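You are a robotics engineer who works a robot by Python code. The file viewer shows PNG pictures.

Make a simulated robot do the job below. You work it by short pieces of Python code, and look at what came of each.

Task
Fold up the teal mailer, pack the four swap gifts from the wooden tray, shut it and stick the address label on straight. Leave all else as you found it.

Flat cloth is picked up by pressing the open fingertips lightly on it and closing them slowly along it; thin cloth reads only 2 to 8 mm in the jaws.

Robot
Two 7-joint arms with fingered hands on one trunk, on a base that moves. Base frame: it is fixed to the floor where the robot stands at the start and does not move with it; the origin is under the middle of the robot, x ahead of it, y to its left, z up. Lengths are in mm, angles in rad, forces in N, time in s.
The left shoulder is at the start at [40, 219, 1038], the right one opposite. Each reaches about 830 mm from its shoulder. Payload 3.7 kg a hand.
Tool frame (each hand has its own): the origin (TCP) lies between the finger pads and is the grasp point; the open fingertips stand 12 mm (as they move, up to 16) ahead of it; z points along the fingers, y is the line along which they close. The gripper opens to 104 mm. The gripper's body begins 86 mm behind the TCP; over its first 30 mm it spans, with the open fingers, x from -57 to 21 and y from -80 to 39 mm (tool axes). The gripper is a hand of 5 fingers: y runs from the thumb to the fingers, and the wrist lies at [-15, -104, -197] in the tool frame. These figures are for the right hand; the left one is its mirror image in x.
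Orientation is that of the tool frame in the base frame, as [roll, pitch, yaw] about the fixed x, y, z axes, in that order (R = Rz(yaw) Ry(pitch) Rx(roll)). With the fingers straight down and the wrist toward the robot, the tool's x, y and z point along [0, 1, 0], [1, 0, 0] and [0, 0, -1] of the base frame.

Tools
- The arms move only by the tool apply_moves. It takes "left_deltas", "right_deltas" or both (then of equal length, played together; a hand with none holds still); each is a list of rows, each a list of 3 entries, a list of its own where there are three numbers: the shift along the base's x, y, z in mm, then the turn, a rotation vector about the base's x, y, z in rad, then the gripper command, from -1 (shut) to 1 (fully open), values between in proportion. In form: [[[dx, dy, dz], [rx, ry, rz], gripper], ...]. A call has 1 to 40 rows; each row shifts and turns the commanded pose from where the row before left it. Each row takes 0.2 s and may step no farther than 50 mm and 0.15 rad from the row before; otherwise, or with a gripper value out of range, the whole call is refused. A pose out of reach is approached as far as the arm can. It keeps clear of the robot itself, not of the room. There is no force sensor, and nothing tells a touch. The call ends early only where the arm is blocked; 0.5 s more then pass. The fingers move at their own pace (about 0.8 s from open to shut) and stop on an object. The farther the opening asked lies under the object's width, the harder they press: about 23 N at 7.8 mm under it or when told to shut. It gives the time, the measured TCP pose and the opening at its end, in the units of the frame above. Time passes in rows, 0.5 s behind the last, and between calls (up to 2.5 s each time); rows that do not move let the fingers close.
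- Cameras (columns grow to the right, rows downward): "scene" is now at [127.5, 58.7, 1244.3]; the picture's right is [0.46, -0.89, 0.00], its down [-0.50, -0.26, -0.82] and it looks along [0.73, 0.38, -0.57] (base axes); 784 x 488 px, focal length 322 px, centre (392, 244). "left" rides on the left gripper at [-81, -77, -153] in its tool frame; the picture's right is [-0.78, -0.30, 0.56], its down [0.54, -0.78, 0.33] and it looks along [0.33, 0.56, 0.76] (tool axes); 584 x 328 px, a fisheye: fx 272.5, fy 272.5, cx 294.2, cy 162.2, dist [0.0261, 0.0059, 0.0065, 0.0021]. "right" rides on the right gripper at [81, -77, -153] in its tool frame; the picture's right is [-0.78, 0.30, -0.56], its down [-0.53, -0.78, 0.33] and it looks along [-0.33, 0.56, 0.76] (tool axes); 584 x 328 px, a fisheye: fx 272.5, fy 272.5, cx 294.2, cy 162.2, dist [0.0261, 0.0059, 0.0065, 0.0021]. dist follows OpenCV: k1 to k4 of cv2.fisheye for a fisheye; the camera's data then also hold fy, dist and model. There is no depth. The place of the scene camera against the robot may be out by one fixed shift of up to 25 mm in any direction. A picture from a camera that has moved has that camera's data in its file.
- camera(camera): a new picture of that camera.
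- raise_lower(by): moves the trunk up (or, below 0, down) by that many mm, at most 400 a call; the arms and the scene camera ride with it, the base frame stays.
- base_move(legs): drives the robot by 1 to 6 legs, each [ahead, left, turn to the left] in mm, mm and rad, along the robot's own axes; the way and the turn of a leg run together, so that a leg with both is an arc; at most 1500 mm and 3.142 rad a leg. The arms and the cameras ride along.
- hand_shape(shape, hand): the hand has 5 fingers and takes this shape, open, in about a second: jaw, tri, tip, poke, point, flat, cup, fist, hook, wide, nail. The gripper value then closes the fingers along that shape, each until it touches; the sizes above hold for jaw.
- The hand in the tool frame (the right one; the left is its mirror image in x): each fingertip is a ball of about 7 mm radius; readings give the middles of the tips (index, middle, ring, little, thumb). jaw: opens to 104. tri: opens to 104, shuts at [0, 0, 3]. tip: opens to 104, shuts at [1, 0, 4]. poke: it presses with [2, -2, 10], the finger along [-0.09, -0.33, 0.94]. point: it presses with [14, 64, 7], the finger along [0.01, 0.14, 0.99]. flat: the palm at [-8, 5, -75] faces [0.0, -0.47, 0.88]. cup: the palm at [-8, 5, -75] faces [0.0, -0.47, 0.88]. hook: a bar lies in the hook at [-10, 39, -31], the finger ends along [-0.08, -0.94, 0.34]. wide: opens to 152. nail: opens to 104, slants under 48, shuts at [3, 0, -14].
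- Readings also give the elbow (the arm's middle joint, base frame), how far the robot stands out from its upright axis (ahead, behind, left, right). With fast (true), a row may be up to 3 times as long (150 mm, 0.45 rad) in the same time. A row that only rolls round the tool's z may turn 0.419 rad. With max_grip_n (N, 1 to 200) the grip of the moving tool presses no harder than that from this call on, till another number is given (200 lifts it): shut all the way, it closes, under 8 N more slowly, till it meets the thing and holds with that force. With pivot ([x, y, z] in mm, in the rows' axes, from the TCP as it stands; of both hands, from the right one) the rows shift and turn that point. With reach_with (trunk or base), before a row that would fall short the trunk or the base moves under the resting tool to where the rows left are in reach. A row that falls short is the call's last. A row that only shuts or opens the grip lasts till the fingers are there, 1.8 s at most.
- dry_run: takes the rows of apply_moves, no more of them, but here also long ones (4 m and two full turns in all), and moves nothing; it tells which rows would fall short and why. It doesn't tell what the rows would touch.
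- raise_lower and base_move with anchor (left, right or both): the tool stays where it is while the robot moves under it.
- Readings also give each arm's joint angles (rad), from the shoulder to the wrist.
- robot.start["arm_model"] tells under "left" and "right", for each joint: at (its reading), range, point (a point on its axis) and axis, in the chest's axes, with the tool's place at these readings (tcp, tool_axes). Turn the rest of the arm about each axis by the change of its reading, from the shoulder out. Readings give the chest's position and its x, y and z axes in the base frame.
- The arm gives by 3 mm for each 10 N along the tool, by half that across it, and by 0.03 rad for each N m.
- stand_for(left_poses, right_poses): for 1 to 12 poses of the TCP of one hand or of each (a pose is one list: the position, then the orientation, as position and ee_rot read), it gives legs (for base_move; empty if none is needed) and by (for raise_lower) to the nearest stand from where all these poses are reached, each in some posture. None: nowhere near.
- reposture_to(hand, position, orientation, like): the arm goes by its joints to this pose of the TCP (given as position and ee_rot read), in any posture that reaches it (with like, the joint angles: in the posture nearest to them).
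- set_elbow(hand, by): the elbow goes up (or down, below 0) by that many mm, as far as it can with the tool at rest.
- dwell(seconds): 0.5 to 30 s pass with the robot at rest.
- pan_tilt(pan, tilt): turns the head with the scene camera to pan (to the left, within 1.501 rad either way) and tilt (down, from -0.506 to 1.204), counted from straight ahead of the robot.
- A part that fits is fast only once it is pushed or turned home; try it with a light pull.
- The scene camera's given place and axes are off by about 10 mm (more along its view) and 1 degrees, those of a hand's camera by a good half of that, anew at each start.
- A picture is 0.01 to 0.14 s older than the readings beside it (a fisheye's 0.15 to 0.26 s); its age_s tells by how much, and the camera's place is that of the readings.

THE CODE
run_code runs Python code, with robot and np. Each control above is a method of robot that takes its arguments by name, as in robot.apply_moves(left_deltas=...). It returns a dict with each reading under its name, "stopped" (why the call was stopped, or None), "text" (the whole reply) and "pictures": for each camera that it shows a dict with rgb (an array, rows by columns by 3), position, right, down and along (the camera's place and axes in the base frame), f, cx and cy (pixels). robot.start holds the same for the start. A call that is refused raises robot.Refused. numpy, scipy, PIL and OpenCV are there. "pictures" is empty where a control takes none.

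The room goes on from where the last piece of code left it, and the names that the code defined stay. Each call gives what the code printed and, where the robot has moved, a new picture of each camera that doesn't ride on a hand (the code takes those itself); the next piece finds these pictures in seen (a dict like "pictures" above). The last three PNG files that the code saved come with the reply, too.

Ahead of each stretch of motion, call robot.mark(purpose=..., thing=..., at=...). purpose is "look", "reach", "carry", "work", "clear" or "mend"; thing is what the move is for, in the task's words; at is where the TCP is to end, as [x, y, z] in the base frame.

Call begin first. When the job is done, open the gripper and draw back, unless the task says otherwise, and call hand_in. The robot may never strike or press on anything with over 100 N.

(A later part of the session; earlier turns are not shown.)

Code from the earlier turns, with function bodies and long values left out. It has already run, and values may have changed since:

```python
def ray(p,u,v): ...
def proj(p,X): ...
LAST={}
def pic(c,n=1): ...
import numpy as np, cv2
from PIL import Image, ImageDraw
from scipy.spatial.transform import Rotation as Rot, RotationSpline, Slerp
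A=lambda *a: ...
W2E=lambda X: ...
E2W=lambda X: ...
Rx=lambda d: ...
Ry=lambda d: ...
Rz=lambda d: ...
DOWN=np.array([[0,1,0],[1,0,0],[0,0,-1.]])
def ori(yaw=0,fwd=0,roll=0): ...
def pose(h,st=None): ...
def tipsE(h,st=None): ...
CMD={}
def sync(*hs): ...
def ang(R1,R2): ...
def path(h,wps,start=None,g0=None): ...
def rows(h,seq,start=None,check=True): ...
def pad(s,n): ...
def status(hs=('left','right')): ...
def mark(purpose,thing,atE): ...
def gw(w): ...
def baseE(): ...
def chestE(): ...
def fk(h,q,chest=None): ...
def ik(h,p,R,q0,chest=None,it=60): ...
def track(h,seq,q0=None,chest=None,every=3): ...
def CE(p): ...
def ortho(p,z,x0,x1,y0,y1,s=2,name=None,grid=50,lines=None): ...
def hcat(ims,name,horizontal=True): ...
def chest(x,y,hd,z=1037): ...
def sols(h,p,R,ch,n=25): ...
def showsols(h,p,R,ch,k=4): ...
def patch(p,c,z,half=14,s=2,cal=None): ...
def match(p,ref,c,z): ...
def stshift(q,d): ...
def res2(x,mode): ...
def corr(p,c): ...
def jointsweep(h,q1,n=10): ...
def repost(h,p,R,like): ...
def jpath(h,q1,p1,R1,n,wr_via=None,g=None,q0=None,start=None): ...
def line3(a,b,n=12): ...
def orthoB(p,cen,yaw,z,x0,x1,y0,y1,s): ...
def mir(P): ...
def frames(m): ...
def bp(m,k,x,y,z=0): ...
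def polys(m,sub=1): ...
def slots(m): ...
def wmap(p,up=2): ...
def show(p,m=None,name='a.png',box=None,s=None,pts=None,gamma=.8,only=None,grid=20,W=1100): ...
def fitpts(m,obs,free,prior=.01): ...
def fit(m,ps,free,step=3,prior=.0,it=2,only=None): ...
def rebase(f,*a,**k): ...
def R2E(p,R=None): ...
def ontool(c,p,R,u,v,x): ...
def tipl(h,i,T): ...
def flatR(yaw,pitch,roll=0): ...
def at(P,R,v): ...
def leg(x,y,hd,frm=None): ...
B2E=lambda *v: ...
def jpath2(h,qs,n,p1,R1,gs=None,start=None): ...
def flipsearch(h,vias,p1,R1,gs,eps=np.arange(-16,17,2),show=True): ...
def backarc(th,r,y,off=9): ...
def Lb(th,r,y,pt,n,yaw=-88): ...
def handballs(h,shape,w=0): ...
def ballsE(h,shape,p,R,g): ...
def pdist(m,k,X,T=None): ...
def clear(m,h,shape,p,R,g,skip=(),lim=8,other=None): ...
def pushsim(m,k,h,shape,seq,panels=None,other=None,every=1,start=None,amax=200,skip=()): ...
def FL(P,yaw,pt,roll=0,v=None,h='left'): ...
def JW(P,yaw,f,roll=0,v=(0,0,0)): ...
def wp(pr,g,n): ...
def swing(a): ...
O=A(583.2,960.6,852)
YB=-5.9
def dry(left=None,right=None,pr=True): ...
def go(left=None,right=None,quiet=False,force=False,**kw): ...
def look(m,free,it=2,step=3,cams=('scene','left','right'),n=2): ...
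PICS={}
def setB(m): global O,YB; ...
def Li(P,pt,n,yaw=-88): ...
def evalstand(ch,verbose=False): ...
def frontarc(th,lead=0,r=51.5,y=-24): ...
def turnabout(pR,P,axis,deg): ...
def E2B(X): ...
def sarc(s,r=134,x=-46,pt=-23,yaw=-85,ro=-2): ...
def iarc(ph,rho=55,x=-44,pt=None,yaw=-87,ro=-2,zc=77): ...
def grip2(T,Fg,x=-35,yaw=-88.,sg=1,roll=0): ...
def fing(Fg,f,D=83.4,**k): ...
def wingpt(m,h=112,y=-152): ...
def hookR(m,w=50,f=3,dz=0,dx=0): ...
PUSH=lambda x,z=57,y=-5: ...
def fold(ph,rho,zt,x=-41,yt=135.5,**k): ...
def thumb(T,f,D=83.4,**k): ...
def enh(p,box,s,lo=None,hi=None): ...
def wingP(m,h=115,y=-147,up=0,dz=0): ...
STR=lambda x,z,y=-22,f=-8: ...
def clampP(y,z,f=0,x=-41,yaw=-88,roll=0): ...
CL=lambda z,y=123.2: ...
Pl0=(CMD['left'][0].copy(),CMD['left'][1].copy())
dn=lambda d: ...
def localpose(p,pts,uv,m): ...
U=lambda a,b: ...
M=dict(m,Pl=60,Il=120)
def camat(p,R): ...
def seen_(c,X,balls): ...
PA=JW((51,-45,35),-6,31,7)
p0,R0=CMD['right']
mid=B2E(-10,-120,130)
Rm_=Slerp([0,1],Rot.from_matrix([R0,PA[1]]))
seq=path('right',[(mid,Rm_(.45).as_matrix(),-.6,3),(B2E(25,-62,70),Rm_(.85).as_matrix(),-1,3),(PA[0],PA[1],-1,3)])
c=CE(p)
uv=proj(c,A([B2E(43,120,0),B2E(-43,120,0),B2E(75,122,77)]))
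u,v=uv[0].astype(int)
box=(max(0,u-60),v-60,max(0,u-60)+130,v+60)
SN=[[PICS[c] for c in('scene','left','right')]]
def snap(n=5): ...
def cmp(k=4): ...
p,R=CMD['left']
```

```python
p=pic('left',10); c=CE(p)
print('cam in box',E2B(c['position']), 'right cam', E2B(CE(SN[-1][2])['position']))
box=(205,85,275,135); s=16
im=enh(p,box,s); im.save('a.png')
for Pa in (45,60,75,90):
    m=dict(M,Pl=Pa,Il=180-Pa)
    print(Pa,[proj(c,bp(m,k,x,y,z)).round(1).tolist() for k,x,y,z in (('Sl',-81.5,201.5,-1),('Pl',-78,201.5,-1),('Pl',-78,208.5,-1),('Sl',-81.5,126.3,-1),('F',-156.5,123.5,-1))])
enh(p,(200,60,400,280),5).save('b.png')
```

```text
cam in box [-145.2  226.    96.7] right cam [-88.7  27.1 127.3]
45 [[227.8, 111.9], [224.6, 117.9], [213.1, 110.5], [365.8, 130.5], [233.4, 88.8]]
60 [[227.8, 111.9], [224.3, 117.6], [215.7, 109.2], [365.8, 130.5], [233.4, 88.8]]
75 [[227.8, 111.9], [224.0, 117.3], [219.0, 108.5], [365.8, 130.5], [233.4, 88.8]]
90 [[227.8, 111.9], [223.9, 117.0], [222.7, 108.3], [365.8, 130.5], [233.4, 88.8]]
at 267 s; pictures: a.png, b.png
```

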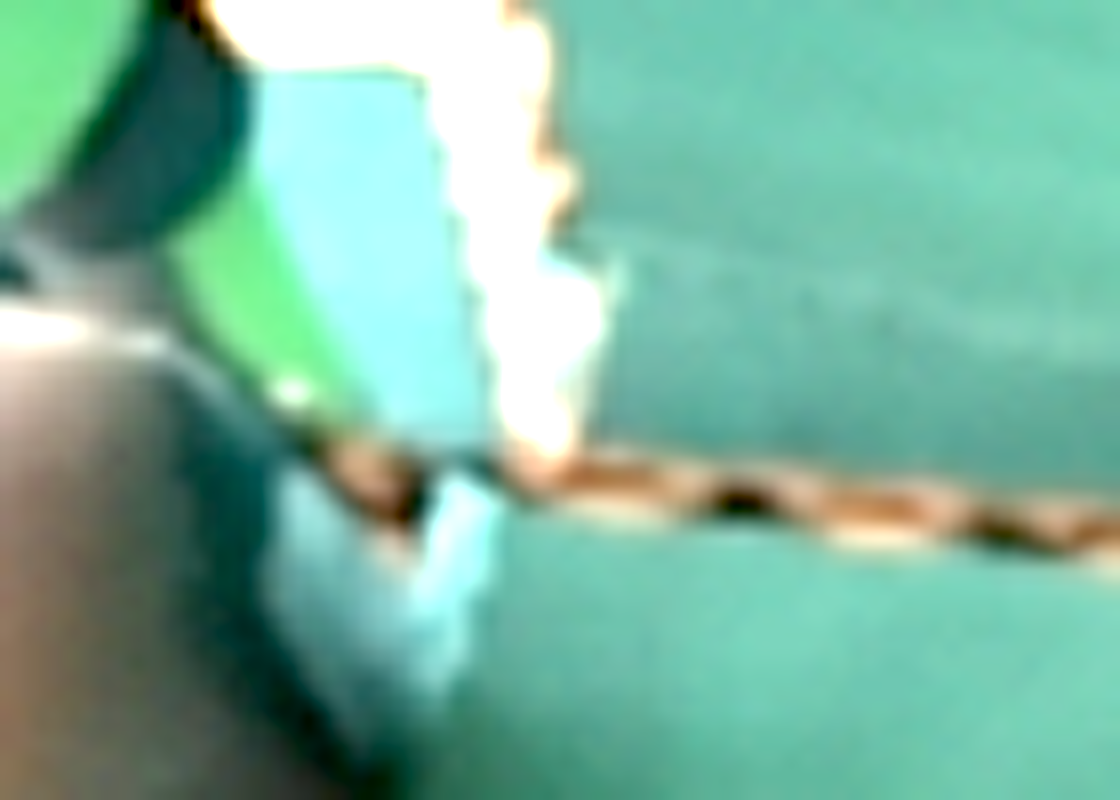

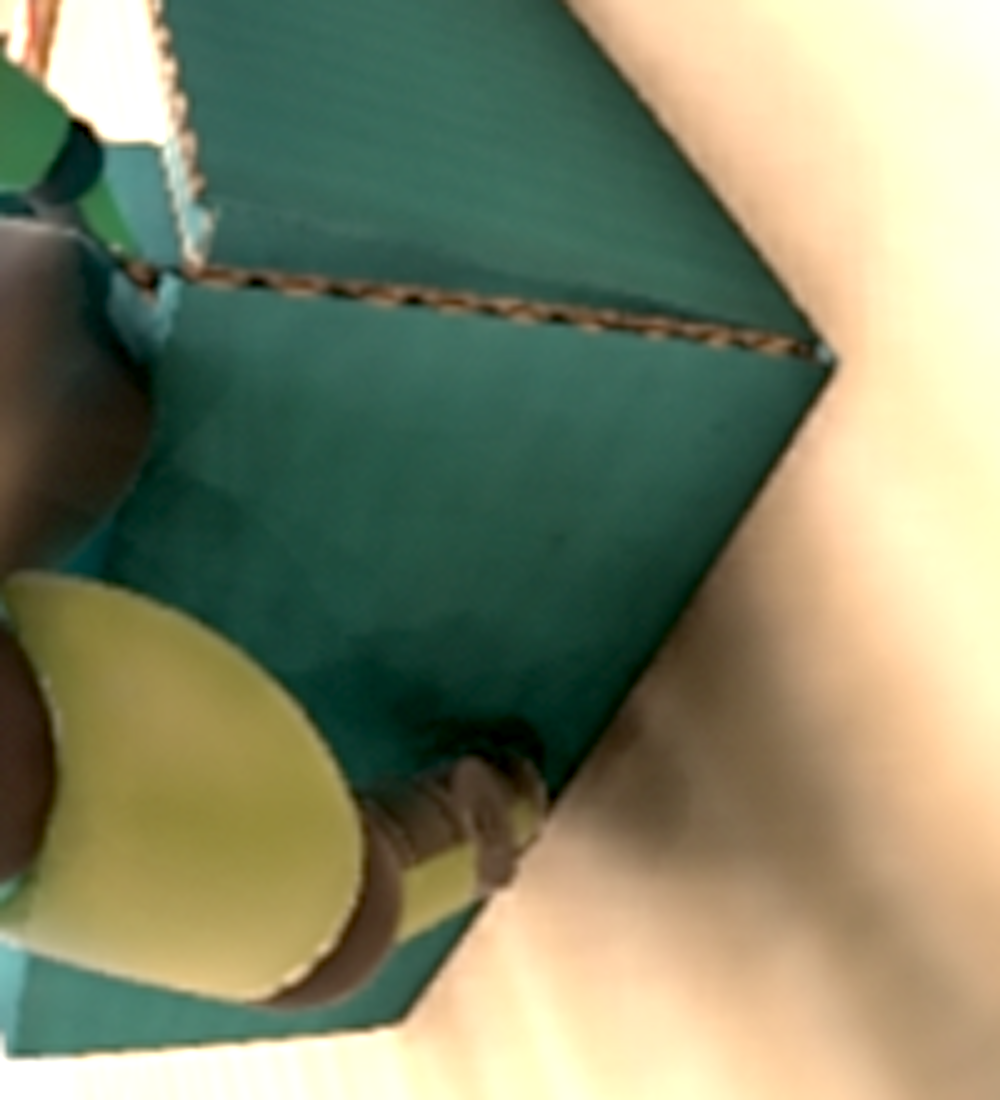

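```python
pL,RL=pose('left'); toT=lambda X:(A(X)-pL)@RL
obs=[(p,'Sl',-81.5,201.5,235.5,116),(p,'Sl',-81.5,126.3,366,132),(p,'Sl',81.5,126.3,280.5,263.5),(p,'Sl',81.5,201.5,202,270.5)]
m=fitpts(dict(M),obs,['x','y','z','yaw','pitch','Sl'],prior=.05)
for x in(-78,-60,-40,-20,0): print(x,'P',toT(bp(m,'Sl',x,201.5,-1)).round(1),'I',toT(bp(m,'Pl',x,208.5,-1)).round(1))
T=frames(m)['Sl']; n=T[0][:,2]; o=T[1]
for uv in((215,106),(222,114),(222,121),(228,133),(231,142),(229,155),(222,168),(210,175)):
    r=ray(c,*uv); r=r[1] if isinstance(r,tuple) else r
    t=((o-n*1-c['position'])@n)/(r@n); X=c['position']+t*r
    print(uv,'t',round(t),'tool',toT(X).round(1),'panel',((X-o)@T[0]).round(1))
```

```text
{'x': 575.6, 'y': 915.8, 'z': 847.7, 'yaw': -5.5, 'pitch': -0.0, 'Sl': 88.9} res [-0.   0.1  0.1 -0.2 -0.3  0.2  0.2 -0.2]
-78 P [-26.9  11.2 -76.2] I [-24.1  18.  -79.1]
-60 P [-11.6   9.1 -66.8] I [ -8.9  15.9 -69.8]
-40 P [  5.3   6.8 -56.5] I [  8.1  13.6 -59.4]
-20 P [ 22.3   4.5 -46.1] I [ 25.   11.3 -49. ]
0 P [ 39.2   2.2 -35.7] I [ 41.9   9.  -38.7]
(215, 106) t 118 tool [-28.5  12.8 -89.1] panel [-86.3 211.7  -1. ]
(222, 114) t 121 tool [-27.4  12.1 -84. ] panel [-82.6 207.9  -1. ]
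(222, 121) t 123 tool [-24.6  11.7 -81.5] panel [-78.8 207.2  -1. ]
(228, 133) t 128 tool [-21.2  10.7 -74.7] panel [-72.3 203.2  -1. ]
(231, 142) t 132 tool [-18.    9.9 -69.8] panel [-67.  200.7  -1. ]
(229, 155) t 137 tool [-11.1   8.9 -64.9] panel [-58.6 200.1  -1. ]
(222, 168) t 143 tool [ -2.1   7.9 -61.7] panel [-49.2 202.1  -1. ]
(210, 175) t 146 tool [  5.6   7.6 -63.6] panel [-43.6 207.7  -1. ]
at 267 s; pictures: none, as the robot has not moved
```

```python
def yfr(R):
    e=Rot.from_matrix(Rz(-YB)@R@DOWN.T).as_euler('ZYX',degrees=True); return A(e[0],-e[1],e[2]).round(1)
print(yfr(CMD['left'][1]),yfr(RL),E2B(pL),E2B(CMD['left'][0]))
# palm's index-side edge in the tool frame (from the camera silhouette)
edge=A([(-22,-13.5,-84.7),(-22.3,-4.9,-79),(-23.3,2.5,-77),(-23,8,-77),(-24.6,11.7,-81.5)])
y0,f0,r0=yfr(CMD['left'][1]); tc=E2B(pL)
for f,r in ((f0,r0),(-3,22),(-9,22),(-9,27),(-9,32)):
    P_,R_=JW(tc,y0,f,np.sign(r0)*abs(r)); print(f,r,[E2B(P_+R_@e).round(0).tolist() for e in edge])
print('wall top by the same camera',[E2B(bp(m,k,-60,y,-1)).round(1) for k,y in(('Sl',201.5),('Pl',208.5))])
```

```text
[-97.4   4.   33. ] [-97.1   4.6  32. ] [-11.2 125.3  19.8] [ -9.6 125.9   9.5]
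4.0 33.0 [[-73.0, 151.0, 78.0], [-71.0, 142.0, 73.0], [-72.0, 134.0, 72.0], [-72.0, 129.0, 72.0], [-77.0, 126.0, 75.0]]
-3 22 [[-62.0, 142.0, 91.0], [-61.0, 133.0, 85.0], [-62.0, 126.0, 82.0], [-62.0, 121.0, 82.0], [-66.0, 117.0, 85.0]]
-9 22 [[-63.0, 134.0, 91.0], [-62.0, 126.0, 85.0], [-63.0, 120.0, 81.0], [-63.0, 114.0, 81.0], [-67.0, 110.0, 84.0]]
-9 27 [[-68.0, 136.0, 87.0], [-67.0, 128.0, 80.0], [-68.0, 121.0, 77.0], [-68.0, 116.0, 76.0], [-72.0, 112.0, 79.0]]
-9 32 [[-74.0, 137.0, 81.0], [-72.0, 129.0, 75.0], [-73.0, 122.0, 72.0], [-73.0, 117.0, 71.0], [-77.0, 113.0, 73.0]]
wall top by the same camera [array([-56.8, 125.8,  70.9]), array([-56.8, 119.4,  75.4])]
at 267 s; pictures: none, as the robot has not moved
```

```python
tB=A(-10.6,125.3,0)
J=lambda z,f,r: JW(tB+A(0,0,z),y0,f,r)
seq=path('left',[(*J(17,4,30),-1,1),(*J(20.5,2,24),-1,1),(*J(20.5,-4,22),-1,1),(*J(20.5,-10,22),-1,1),(*J(20,-10,27),-1,1),(*J(10,-10,31),-1,3)])
track('left',seq,every=2)
mark('work','left inner wall of the teal mailer: press its top down',seq[-1][0])
go(left=seq,max_grip_n=5)
snap(); cmp(); print(LAST['left_fingertips'],E2B(pose('left')[0]))
enh(SN[-1][1],(170,60,370,280),4).save('b.png')
```

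```text
1 [ 574. 1045.  872.] elb [ 427. 1438. 1101.] wr [ 533. 1168. 1055.] q [1.21, 0.95, -1.49, 1.89, -1.79, 0.65, 2.45] margin 0.55 j7 
3 [ 574. 1045.  872.] elb [ 448. 1406. 1111.] wr [ 531. 1127. 1076.] q [1.3, 0.84, -1.53, 1.87, -1.89, 0.89, 2.59] margin 0.42 j7 
5 [ 574. 1045.  870.] elb [ 443. 1415. 1107.] wr [ 511. 1132. 1066.] q [1.27, 0.87, -1.55, 1.94, -2.06, 0.83, 2.65] margin 0.35 j7 
7 [ 574. 1045.  862.] elb [ 439. 1417. 1100.] wr [ 503. 1135. 1054.] q [1.24, 0.88, -1.55, 1.96, -2.16, 0.8, 2.68] margin 0.32 j7 
left at [ 573.1 1045.2  868.9] err [-1.1  0.   6.9] rot err [-0.7 -0.   0. ] w 12.3 elbow [ 443. 1418. 1103.] q [1.25, 0.89, -1.54, 1.98, -2.15, 0.81, 2.69]
[[-5.1, 13.1, 2.6], [10.7, 12.6, 3.2], [27.8, 9.1, 0.2], [43.4, 12.1, -12.5], [1.0, -10.9, 1.6]] [-11.7 125.2  16.9]
at 269 s; pictures: scene, a3.png, a.png, b.png
```

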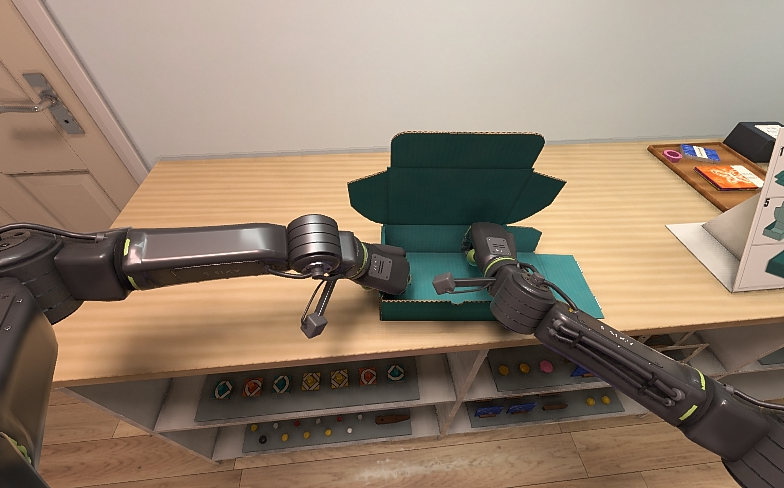

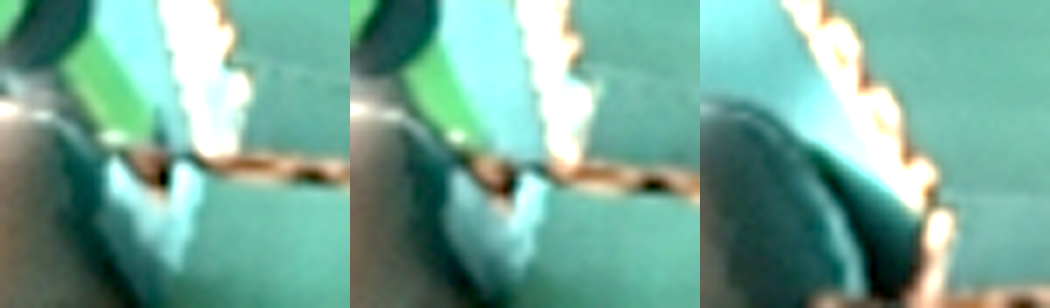

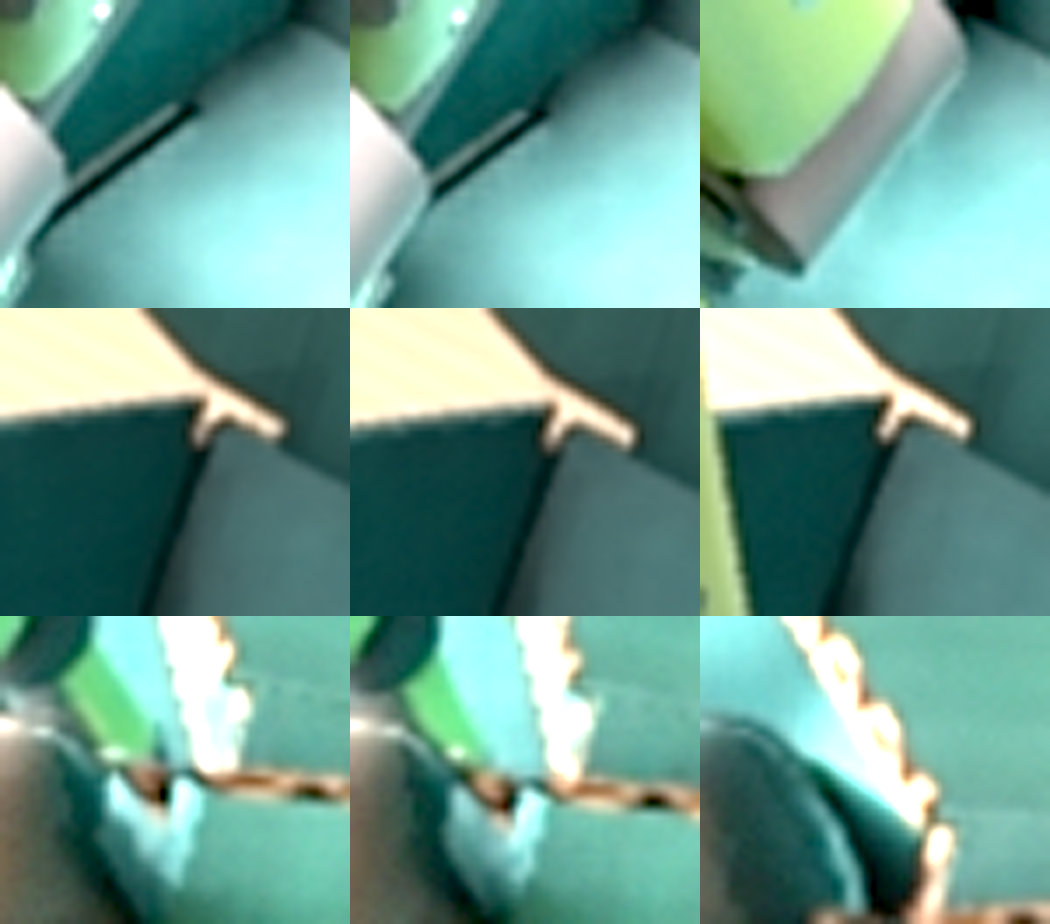

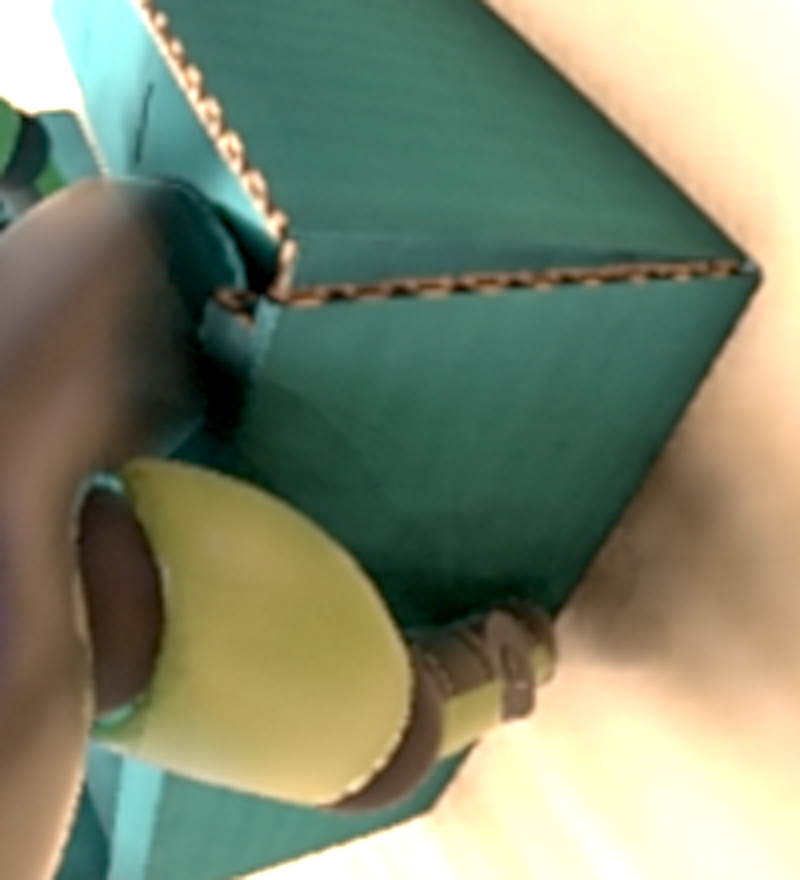

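```python
p=pic('left',10); c=CE(p); pL,RL=pose('left')
box=(205,110,265,160); s=18
enh(p,box,s).save('a.png')
obs=[(p,'Sl',-81.5,201.5,238,134.5),(p,'Sl',-81.5,126.3,357,127),(p,'Sl',81.5,126.3,278,261.5)]
m=fitpts(m,obs,['x','y','z','yaw','pitch'],prior=.1)
for Pa in (30,45,60,75,90):
    mm=dict(m,Pl=Pa,Il=180-Pa)
    q=[proj(c,bp(mm,k,x,y,z)) for k,x,y,z in (('Pl',-78,201.5,-1),('Pl',-78,208.5,-1),('Pl',78,201.5,-2),('Pl',78,208.5,-2))]
    print(Pa,[v.round(1).tolist() for v in q],(q[1]-q[0]).round(1))
enh(p,(170,220,260,310),11).save('b.png')
```

```text
{'x': 577.6, 'y': 916.6, 'z': 848.1, 'yaw': -4.6, 'pitch': -0.6} res [ 0.2  0.4 -0.1 -0.6 -0.3  0.1]
30 [[236.3, 142.7], [220.3, 138.8], [205.1, 287.1], [197.0, 285.5]] [-15.9  -3.9]
45 [[235.7, 142.5], [221.1, 136.3], [204.5, 286.9], [197.0, 283.5]] [-14.6  -6.2]
60 [[235.2, 142.2], [222.8, 134.2], [204.0, 286.6], [197.6, 281.5]] [-12.3  -8. ]
75 [[234.7, 141.9], [225.5, 132.6], [203.6, 286.1], [198.8, 279.9]] [-9.3 -9.3]
90 [[234.5, 141.5], [228.8, 131.6], [203.3, 285.6], [200.3, 278.6]] [-5.7 -9.9]
at 269 s; pictures: a.png, b.png
```

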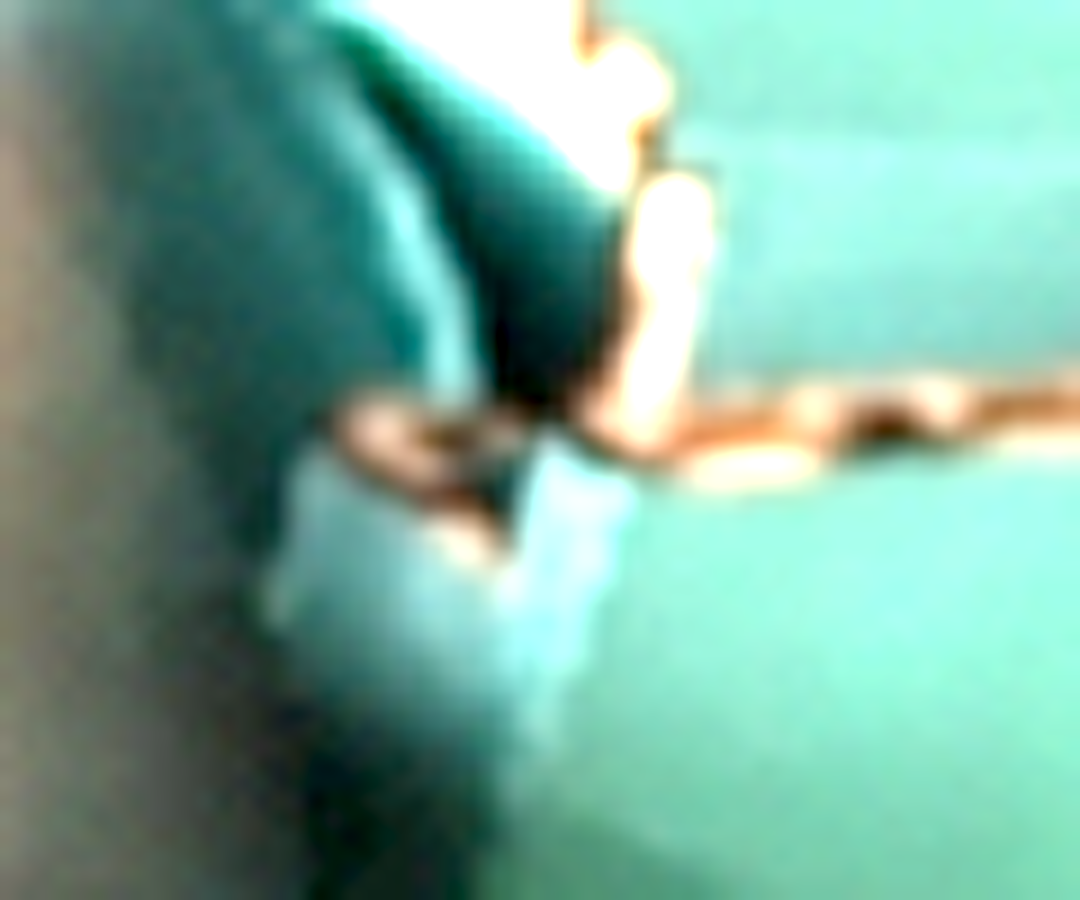

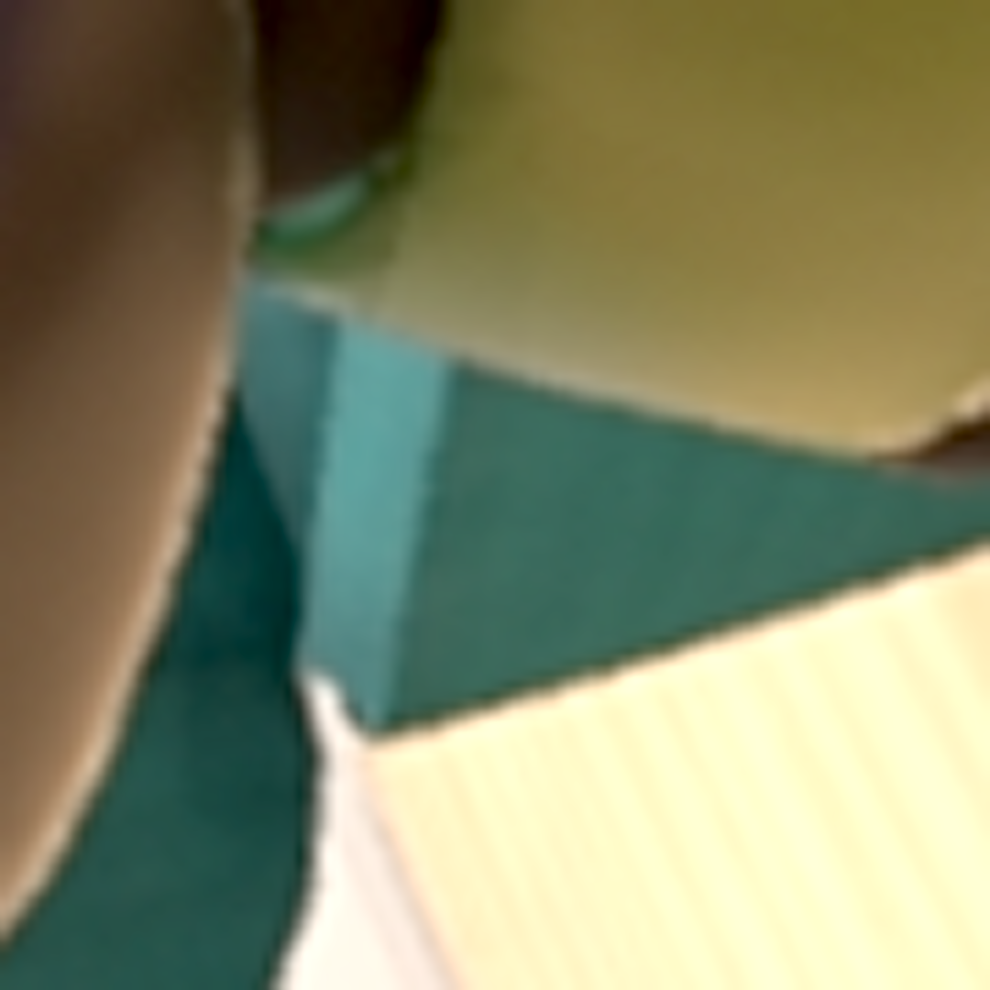

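```python
def orthoBox(p,z,x0,x1,y0,y1,s,lo=None,hi=None):
    c=CE(p); xs=x1-np.arange(int((x1-x0)*s))/s; ys=y1-np.arange(int((y1-y0)*s))/s
    Y,X=np.meshgrid(ys,xs); Pb=np.stack([X,Y,np.full_like(X,z)],-1).reshape(-1,3); PE=O+Pb@Rz(YB).T
    uv=proj(c,PE).reshape(X.shape+(2,)).astype(np.float32); a=cv2.remap(p['rgb'].astype(np.float32),uv[...,0],uv[...,1],cv2.INTER_CUBIC)
    hi=hi or np.percentile(a,92); im=Image.fromarray((np.clip(a/hi,0,1)**.7*255).astype(np.uint8)); d=ImageDraw.Draw(im)
    for y in range(int(np.ceil(y0/2)*2),int(y1)+1,2): d.line([((y1-y)*s,0),((y1-y)*s,8)],fill=(255,0,0)); d.text(((y1-y)*s-9,10),str(abs(y)),fill=(255,0,0))
    for x in range(int(np.ceil(x0/5)*5),int(x1)+1,5): d.text((0,(x1-x)*s-5),str(x),fill=(255,0,0))
    return im,a,ys
ims=[]
for k in(0,1):
    im,a,ys=orthoBox(SN[k][2],0,35,92,108,136,15); ims.append(im)
    prof=a[int((92-58)*15):int((92-50)*15)].mean(0); print([(round(y,1),prof[i].round(0).tolist()) for i,y in enumerate(ys) if i%8==0 and 114<y<128])
im,a,ys=orthoBox(SN[0][2],0,20,77,-136,-108,15); ims.append(im)
prof=a[int((77-50)*15):int((77-35)*15)].mean(0); print([(round(y,1),prof[i].round(0).tolist()) for i,y in enumerate(ys) if i%8==0 and 112<-y<132])
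hcat(ims,'a.png')
```

```text
[(np.float64(127.5), [22.0, 40.0, 38.0]), (np.float64(126.9), [18.0, 37.0, 36.0]), (np.float64(126.4), [13.0, 32.0, 31.0]), (np.float64(125.9), [7.0, 27.0, 26.0]), (np.float64(125.3), [4.0, 23.0, 22.0]), (np.float64(124.8), [2.0, 22.0, 21.0]), (np.float64(124.3), [2.0, 21.0, 20.0]), (np.float64(123.7), [2.0, 21.0, 20.0]), (np.float64(123.2), [2.0, 20.0, 19.0]), (np.float64(122.7), [2.0, 20.0, 19.0]), (np.float64(122.1), [3.0, 20.0, 19.0]), (np.float64(121.6), [3.0, 20.0, 19.0]), (np.float64(121.1), [3.0, 19.0, 18.0]), (np.float64(120.5), [2.0, 18.0, 17.0]), (np.float64(120.0), [2.0, 17.0, 16.0]), (np.float64(119.5), [4.0, 18.0, 16.0]), (np.float64(118.9), [11.0, 24.0, 22.0]), (np.float64(118.4), [19.0, 31.0, 29.0]), (np.float64(117.9), [19.0, 30.0, 28.0]), (np.float64(117.3), [9.0, 18.0, 17.0]), (np.float64(116.8), [-0.0, 6.0, 5.0]), (np.float64(116.3), [-0.0, 7.0, 6.0]), (np.float64(115.7), [11.0, 24.0, 23.0]), (np.float64(115.2), [26.0, 42.0, 41.0]), (np.float64(114.7), [31.0, 50.0, 50.0]), (np.float64(114.1), [30.0, 51.0, 50.0])]
[(np.float64(127.5), [36.0, 65.0, 46.0]), (np.float64(126.9), [39.0, 68.0, 51.0]), (np.float64(126.4), [41.0, 69.0, 54.0]), (np.float64(125.9), [39.0, 65.0, 53.0]), (np.float64(125.3), [33.0, 56.0, 48.0]), (np.float64(124.8), [27.0, 46.0, 41.0]), (np.float64(124.3), [22.0, 40.0, 37.0]), (np.float64(123.7), [19.0, 36.0, 35.0]), (np.float64(123.2), [15.0, 33.0, 32.0]), (np.float64(122.7), [10.0, 28.0, 27.0]), (np.float64(122.1), [5.0, 23.0, 22.0]), (np.float64(121.6), [2.0, 20.0, 19.0]), (np.float64(121.1), [2.0, 19.0, 18.0]), (np.float64(120.5), [2.0, 19.0, 18.0]), (np.float64(120.0), [2.0, 18.0, 17.0]), (np.float64(119.5), [2.0, 18.0, 18.0]), (np.float64(118.9), [3.0, 18.0, 18.0]), (np.float64(118.4), [2.0, 18.0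, 17.0]), (np.float64(117.9), [2.0, 17.0, 16.0]), (np.float64(117.3), [2.0, 16.0, 15.0]), (np.float64(116.8), [3.0, 16.0, 15.0]), (np.float64(116.3), [8.0, 20.0, 19.0]), (np.float64(115.7), [16.0, 27.0, 26.0]), (np.float64(115.2), [19.0, 29.0, 27.0]), (np.float64(114.7), [10.0, 18.0, 17.0]), (np.float64(114.1), [0.0, 7.0, 6.0])]
[(np.float64(-112.3), [34.0, 72.0, 71.0]), (np.float64(-112.8), [34.0, 72.0, 71.0]), (np.float64(-113.3), [35.0, 73.0, 72.0]), (np.float64(-113.9), [35.0, 73.0, 72.0]), (np.float64(-114.4), [35.0, 74.0, 73.0]), (np.float64(-114.9), [35.0, 74.0, 73.0]), (np.float64(-115.5), [35.0, 74.0, 73.0]), (np.float64(-116.0), [35.0, 74.0, 73.0]), (np.float64(-116.5), [35.0, 74.0, 73.0]), (np.float64(-117.1), [35.0, 74.0, 73.0]), (np.float64(-117.6), [35.0, 74.0, 73.0]), (np.float64(-118.1), [35.0, 74.0, 73.0]), (np.float64(-118.7), [35.0, 74.0, 73.0]), (np.float64(-119.2), [36.0, 74.0, 74.0]), (np.float64(-119.7), [36.0, 75.0, 74.0]), (np.float64(-120.3), [37.0, 76.0, 75.0]), (np.float64(-120.8), [38.0, 77.0, 77.0]), (np.float64(-121.3), [40.0, 80.0, 79.0]), (np.float64(-121.9), [43.0, 82.0, 81.0]), (np.float64(-122.4), [46.0, 84.0, 83.0]), (np.float64(-122.9), [48.0, 83.0, 83.0]), (np.float64(-123.5), [45.0, 77.0, 76.0]), (np.float64(-124.0), [35.0, 64.0, 63.0]), (np.float64(-124.5), [23.0, 48.0, 47.0]), (np.float64(-125.1), [12.0, 31.0, 31.0]), (np.float64(-125.6), [4.0, 18.0, 17.0]), (np.float64(-126.1), [-1.0, 9.0, 8.0]), (np.float64(-126.7), [-2.0, 6.0, 6.0]), (np.float64(-127.2), [0.0, 11.0, 10.0]), (np.float64(-127.7), [7.0, 21.0, 20.0]), (np.float64(-128.3), [16.0, 35.0, 34.0]), (np.float64(-128.8), [27.0, 50.0, 49.0]), (np.float64(-129.3), [38.0, 65.0, 64.0]), (np.float64(-129.9), [47.0, 78.0, 77.0]), (np.float64(-130.4), [53.0, 87.0, 86.0]), (np.float64(-130.9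), [55.0, 91.0, 90.0]), (np.float64(-131.5), [53.0, 91.0, 91.0])]
at 269 s; pictures: a.png
```

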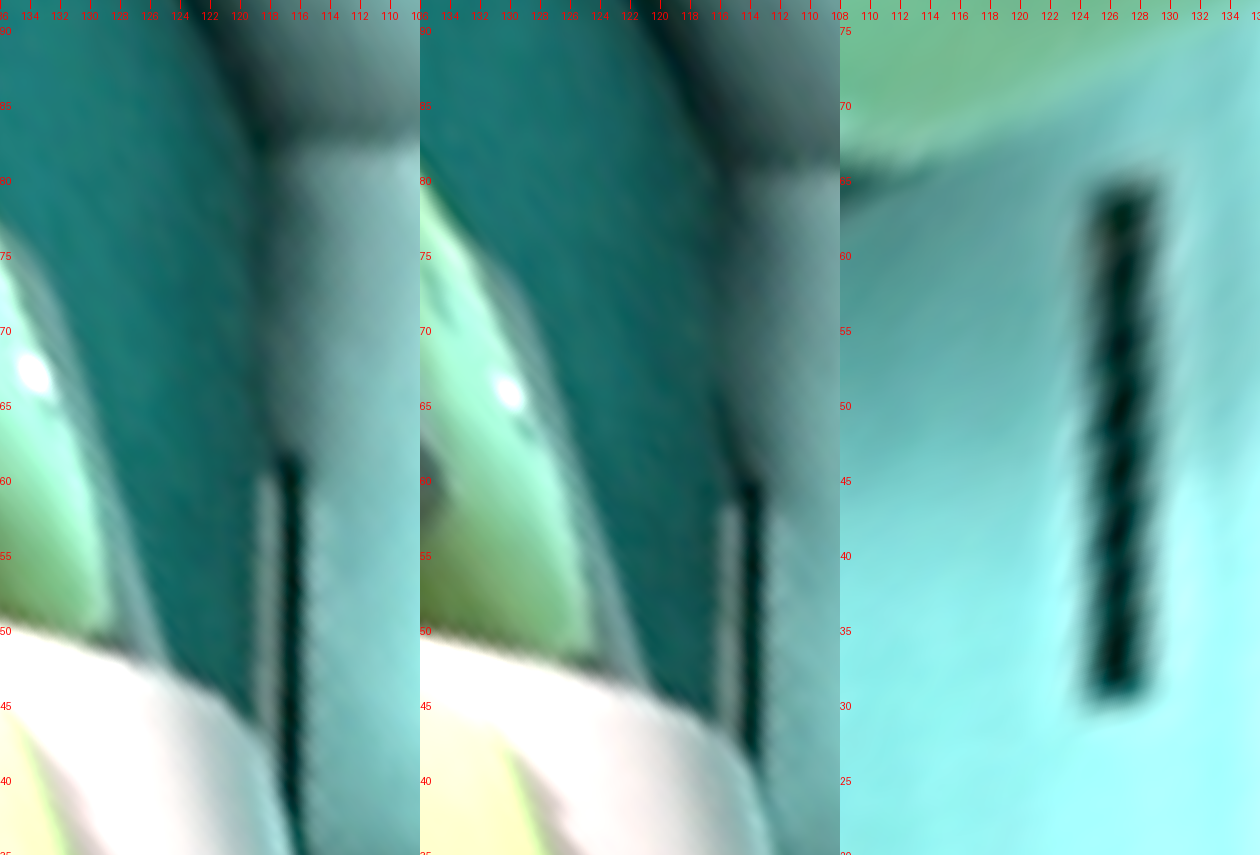

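```python
seq=path('left',[(*J(4.5,-10,33.5),-1,3)])
mark('work','left inner wall of the teal mailer: press its top down',seq[-1][0])
go(left=seq,max_grip_n=5,force=True)
snap(8); print(LAST['left_fingertips'],E2B(pose('left')[0]))
p=SN[-1][1]
enh(p,(205,110,265,160),18).save('a.png')
hcat([enh(s[2],(84,4,134,48),10) for s in SN[-2:]],'b.png')
enh(p,(170,60,370,300),4).save('c.png')
```

```text
left at [ 570.8 1043.   868.6] err [-3.3 -2.1 12.1] rot err [-0.9 -0.2  0. ] w 9.9 elbow [ 435. 1420. 1103.] q [1.25, 0.9, -1.57, 2.0, -2.23, 0.78, 2.73]
[[-5.3, 11.3, 2.2], [10.7, 12.6, 3.2], [27.8, 9.1, 0.2], [43.4, 12.1, -12.5], [1.4, -11.2, 3.1]] [-13.7 122.9  16.6]
at 270 s; pictures: scene, a.png, b.png, c.png
```

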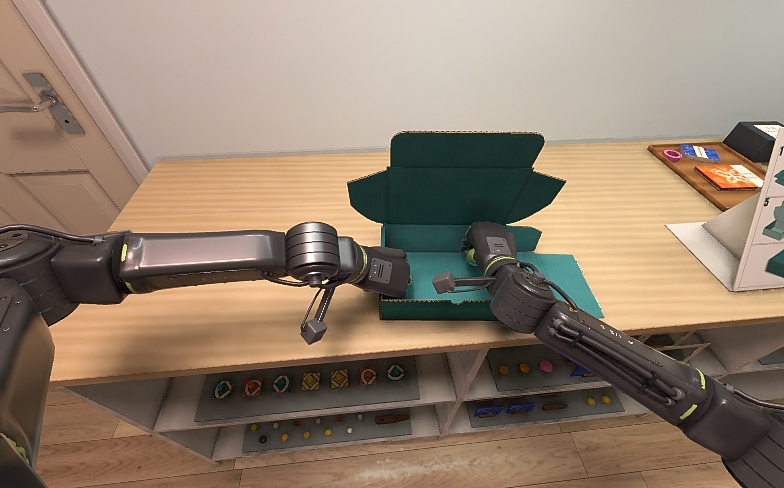

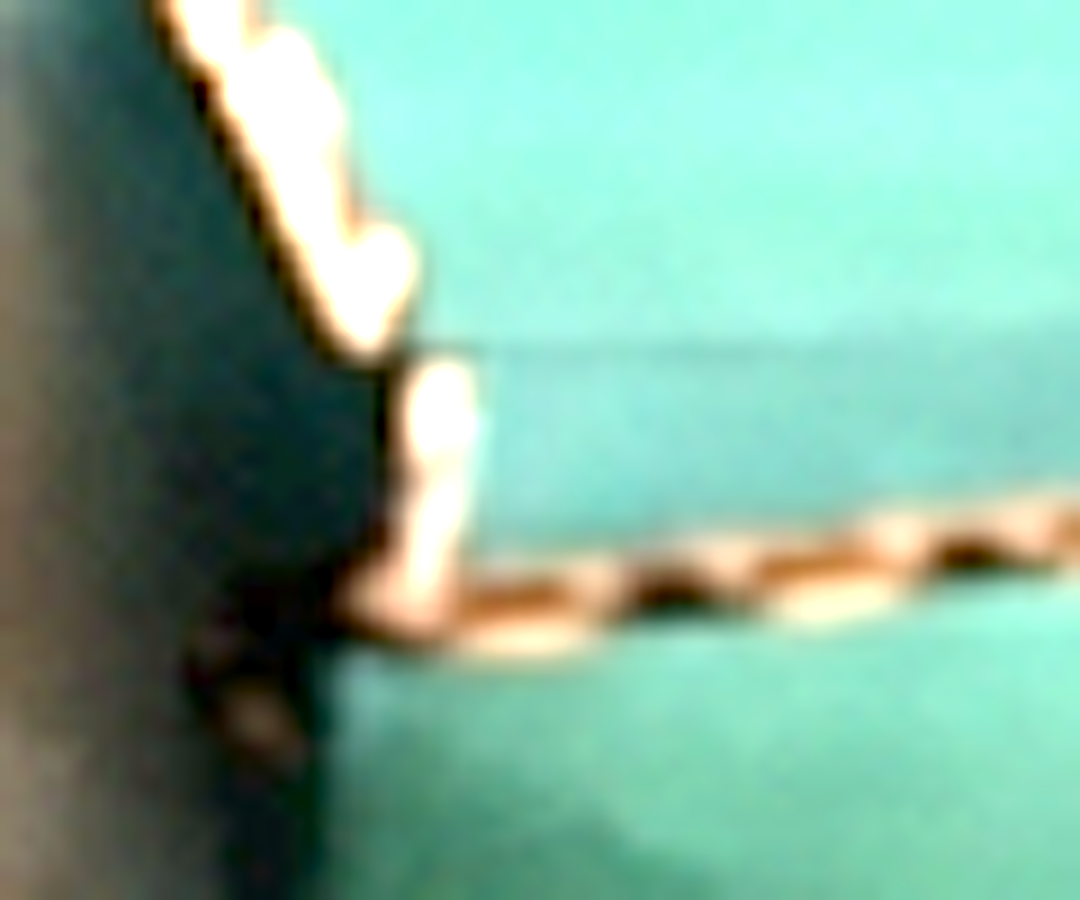

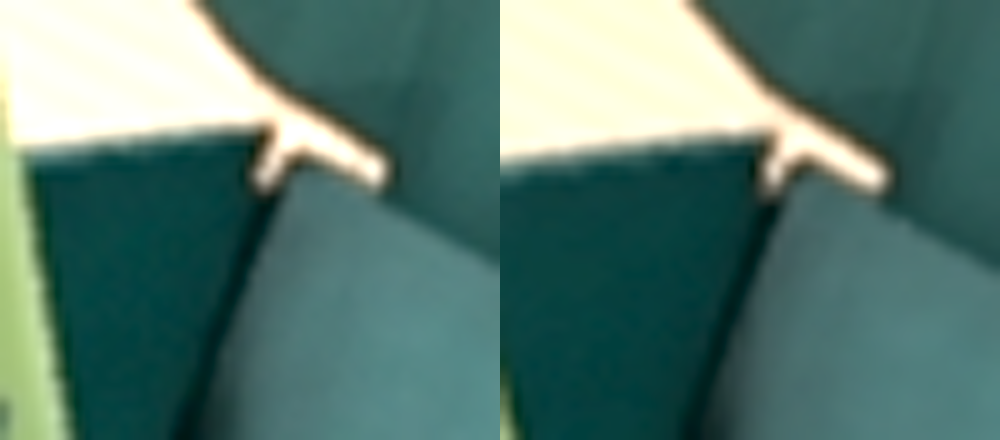

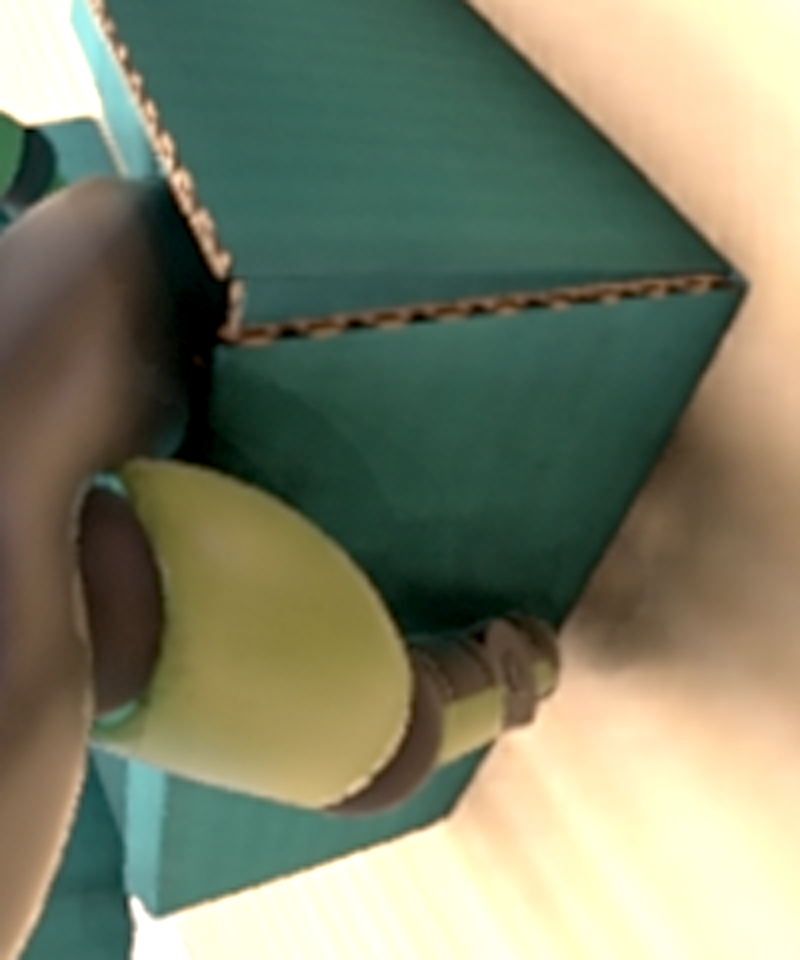

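```python
for k in(-2,-1):
    p=SN[k][1]
    enh(p,(190,250,230,300),14).save('t%d.png'%(k+2))
p=pic('left',20)
a=p['rgb'][135:165,208:232].astype(np.float32); a=cv2.resize(a,None,fx=23.3,fy=23.3,interpolation=cv2.INTER_CUBIC)
Image.fromarray((np.clip(a/np.percentile(a,75),0,1)**.8*255).astype(np.uint8)).save('t2.png')
hcat([Image.open('t%d.png'%k) for k in range(3)],'a.png')
c=CE(p)
obs=[(p,'Sl',-81.5,201.5,225.5,144.5),(p,'Sl',-81.5,126.3,353,130.5),(p,'Sl',81.5,126.3,281,263.5),(p,'Sl',81.5,201.5,208.5,288)]
m=fitpts(m,obs,['x','y','z','yaw','pitch','Sl'],prior=.1)
for Pa in (45,60,75,90):
    mm=dict(m,Pl=Pa,Il=180-Pa)
    q=[proj(c,bp(mm,k,x,y,z)) for k,x,y,z in (('Pl',-78,201.5,-1),('Pl',-78,207.5,-1),('Sl',78,201.5,-2),('Pl',78,207.5,-2))]
    print(Pa,[v.round(1).tolist() for v in q],(q[1]-q[0]).round(1),(q[3]-q[2]).round(1))
print(E2B(c['position']))
```

```text
{'x': 577.9, 'y': 916.6, 'z': 848.9, 'yaw': -4.9, 'pitch': -0.4, 'Sl': 89.9} res [ 0.1  0.1 -0.1 -0.   0.3 -0.  -0.2 -0. ]
45 [[223.5, 152.2], [211.3, 147.0], [209.1, 288.6], [201.1, 285.5]] [-12.2  -5.2] [-8.  -3.1]
60 [[223.0, 152.0], [213.0, 145.0], [209.1, 288.6], [201.6, 283.9]] [-10.1  -6.9] [-7.5 -4.7]
75 [[222.6, 151.6], [215.3, 143.5], [209.1, 288.6], [202.5, 282.4]] [-7.3 -8.2] [-6.6 -6.2]
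90 [[222.4, 151.2], [218.2, 142.4], [209.1, 288.6], [203.8, 281.2]] [-4.1 -8.8] [-5.3 -7.4]
[-152.4  205.6  108.2]
at 270 s; pictures: t1.png, t2.png, a.png
```

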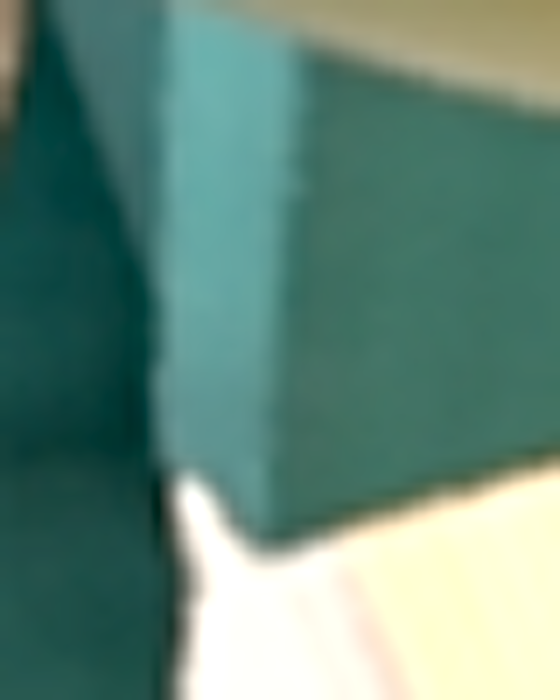

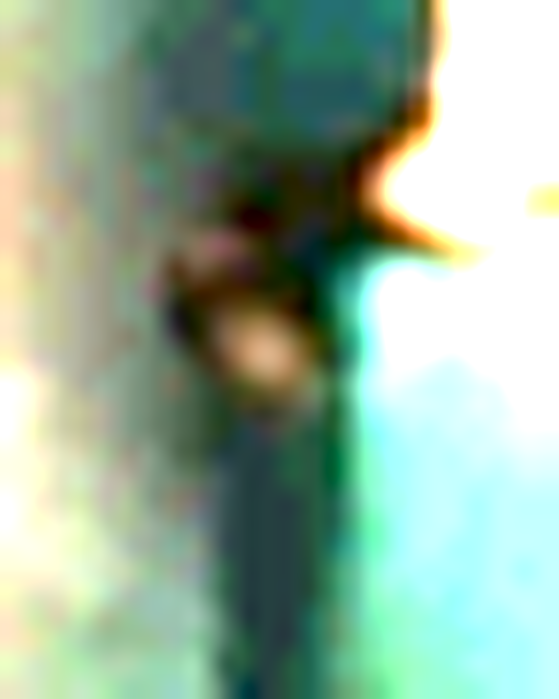

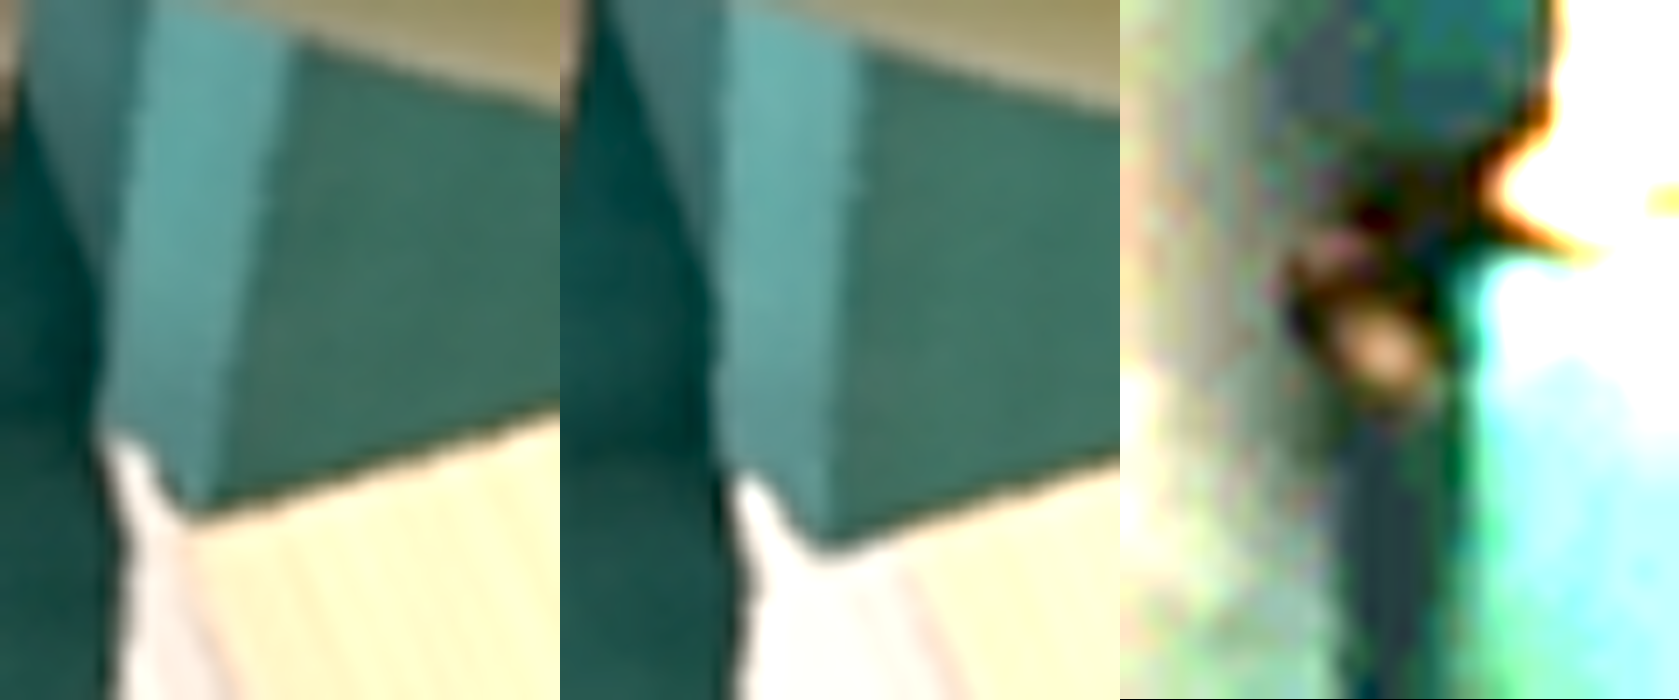

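```python
print(LAST['text'][:1500])
Jy=lambda y,z,f,r: JW(A(-11,y,z),y0,f,r)
seq=path('left',[(*Jy(125.3,17.5,-10,29),-1,2),(*Jy(125.3,17.5,-10,27),-1,1),(*Jy(121,17.5,-10,27),gw(22),1),(*Jy(121,17.5,-10,27),gw(22),1)])
mark('work','left inner wall of the teal mailer: check that the tabs hold',seq[-1][0])
r=go(left=seq,max_grip_n=5,force=True)
snap(6); print(LAST['left_fingertips'],E2B(pose('left')[0]))
hcat([enh(s[2],(20,0,150,170),4) for s in (SN[1],SN[-2],SN[-1])],'b.png')
enh(SN[-1][1],(170,60,380,300),4).save('c.png')
```

```text
time_s: 270.1
left_position: [-490.5, 1083.1, 868.6]
left_ee_rot: [-2.95, -0.583, 0.605]
left_gripper_width: 9.9
left_shape: jaw
left_fingertips: [[-5.3, 11.3, 2.2], [10.7, 12.6, 3.2], [27.8, 9.1, 0.2], [43.4, 12.1, -12.5], [1.4, -11.2, 3.1]]
left_joint angles: [1.248, 0.895, -1.571, 2.005, -2.232, 0.78, 2.731]
left_elbow: [-873.6, 1201.5, 1102.6]
right_position: [-324.1, 1017.8, 887.3]
right_ee_rot: [2.599, -0.105, 2.367]
right_gripper_width: 0.4
right_shape: jaw
right_fingertips: [[4.5, 4.8, 4.0], [-9.6, 1.7, 3.4], [-27.7, 4.6, -0.3], [-42.2, 5.1, -11.7], [0.6, -0.6, 1.1]]
right_joint angles: [0.876, 0.443, -1.236, 1.738, -0.099, -1.028, 1.323]
right_elbow: [-394.5, 573.1, 987.1]
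left joints allow a turn about the tool's z of: [2.618, -0.175]
trunk travel left (down, up): [-407.0, 64.0]
robot x, y, heading: [-811.6, 690.1, 0.608]
stands out: [615.0, 340.0, 517.0, 407.0]
chest position: [-812.6, 694.2, 1169.5]
chest axes: [[0.8178, 0.5755, 0.0], [-0.5755, 0.8178, 0.0], [0.0, 0.0, 1.0]]
head pan, tilt: [0.201, 0.801]
left at [ 571.6 1042.2  871.4] err [-1.8  1.3  1.9] rot err [-0.2  0.1  0.2] w 24.5 elbow [ 446. 1413. 1110.] q [1.3, 0.86, -1.56, 1.94, -2.04, 0.85, 2.67]
[[-6.0, 22.0, 3.3], [11.5, 18.1, 4.1], [28.1, 18.0, 0.0], [42.6, 19.7, -12.6], [0.1, -19.7, 3.1]] [-12.9 122.1  19.4]
at 272 s; pictures: scene, b.png, c.png
```

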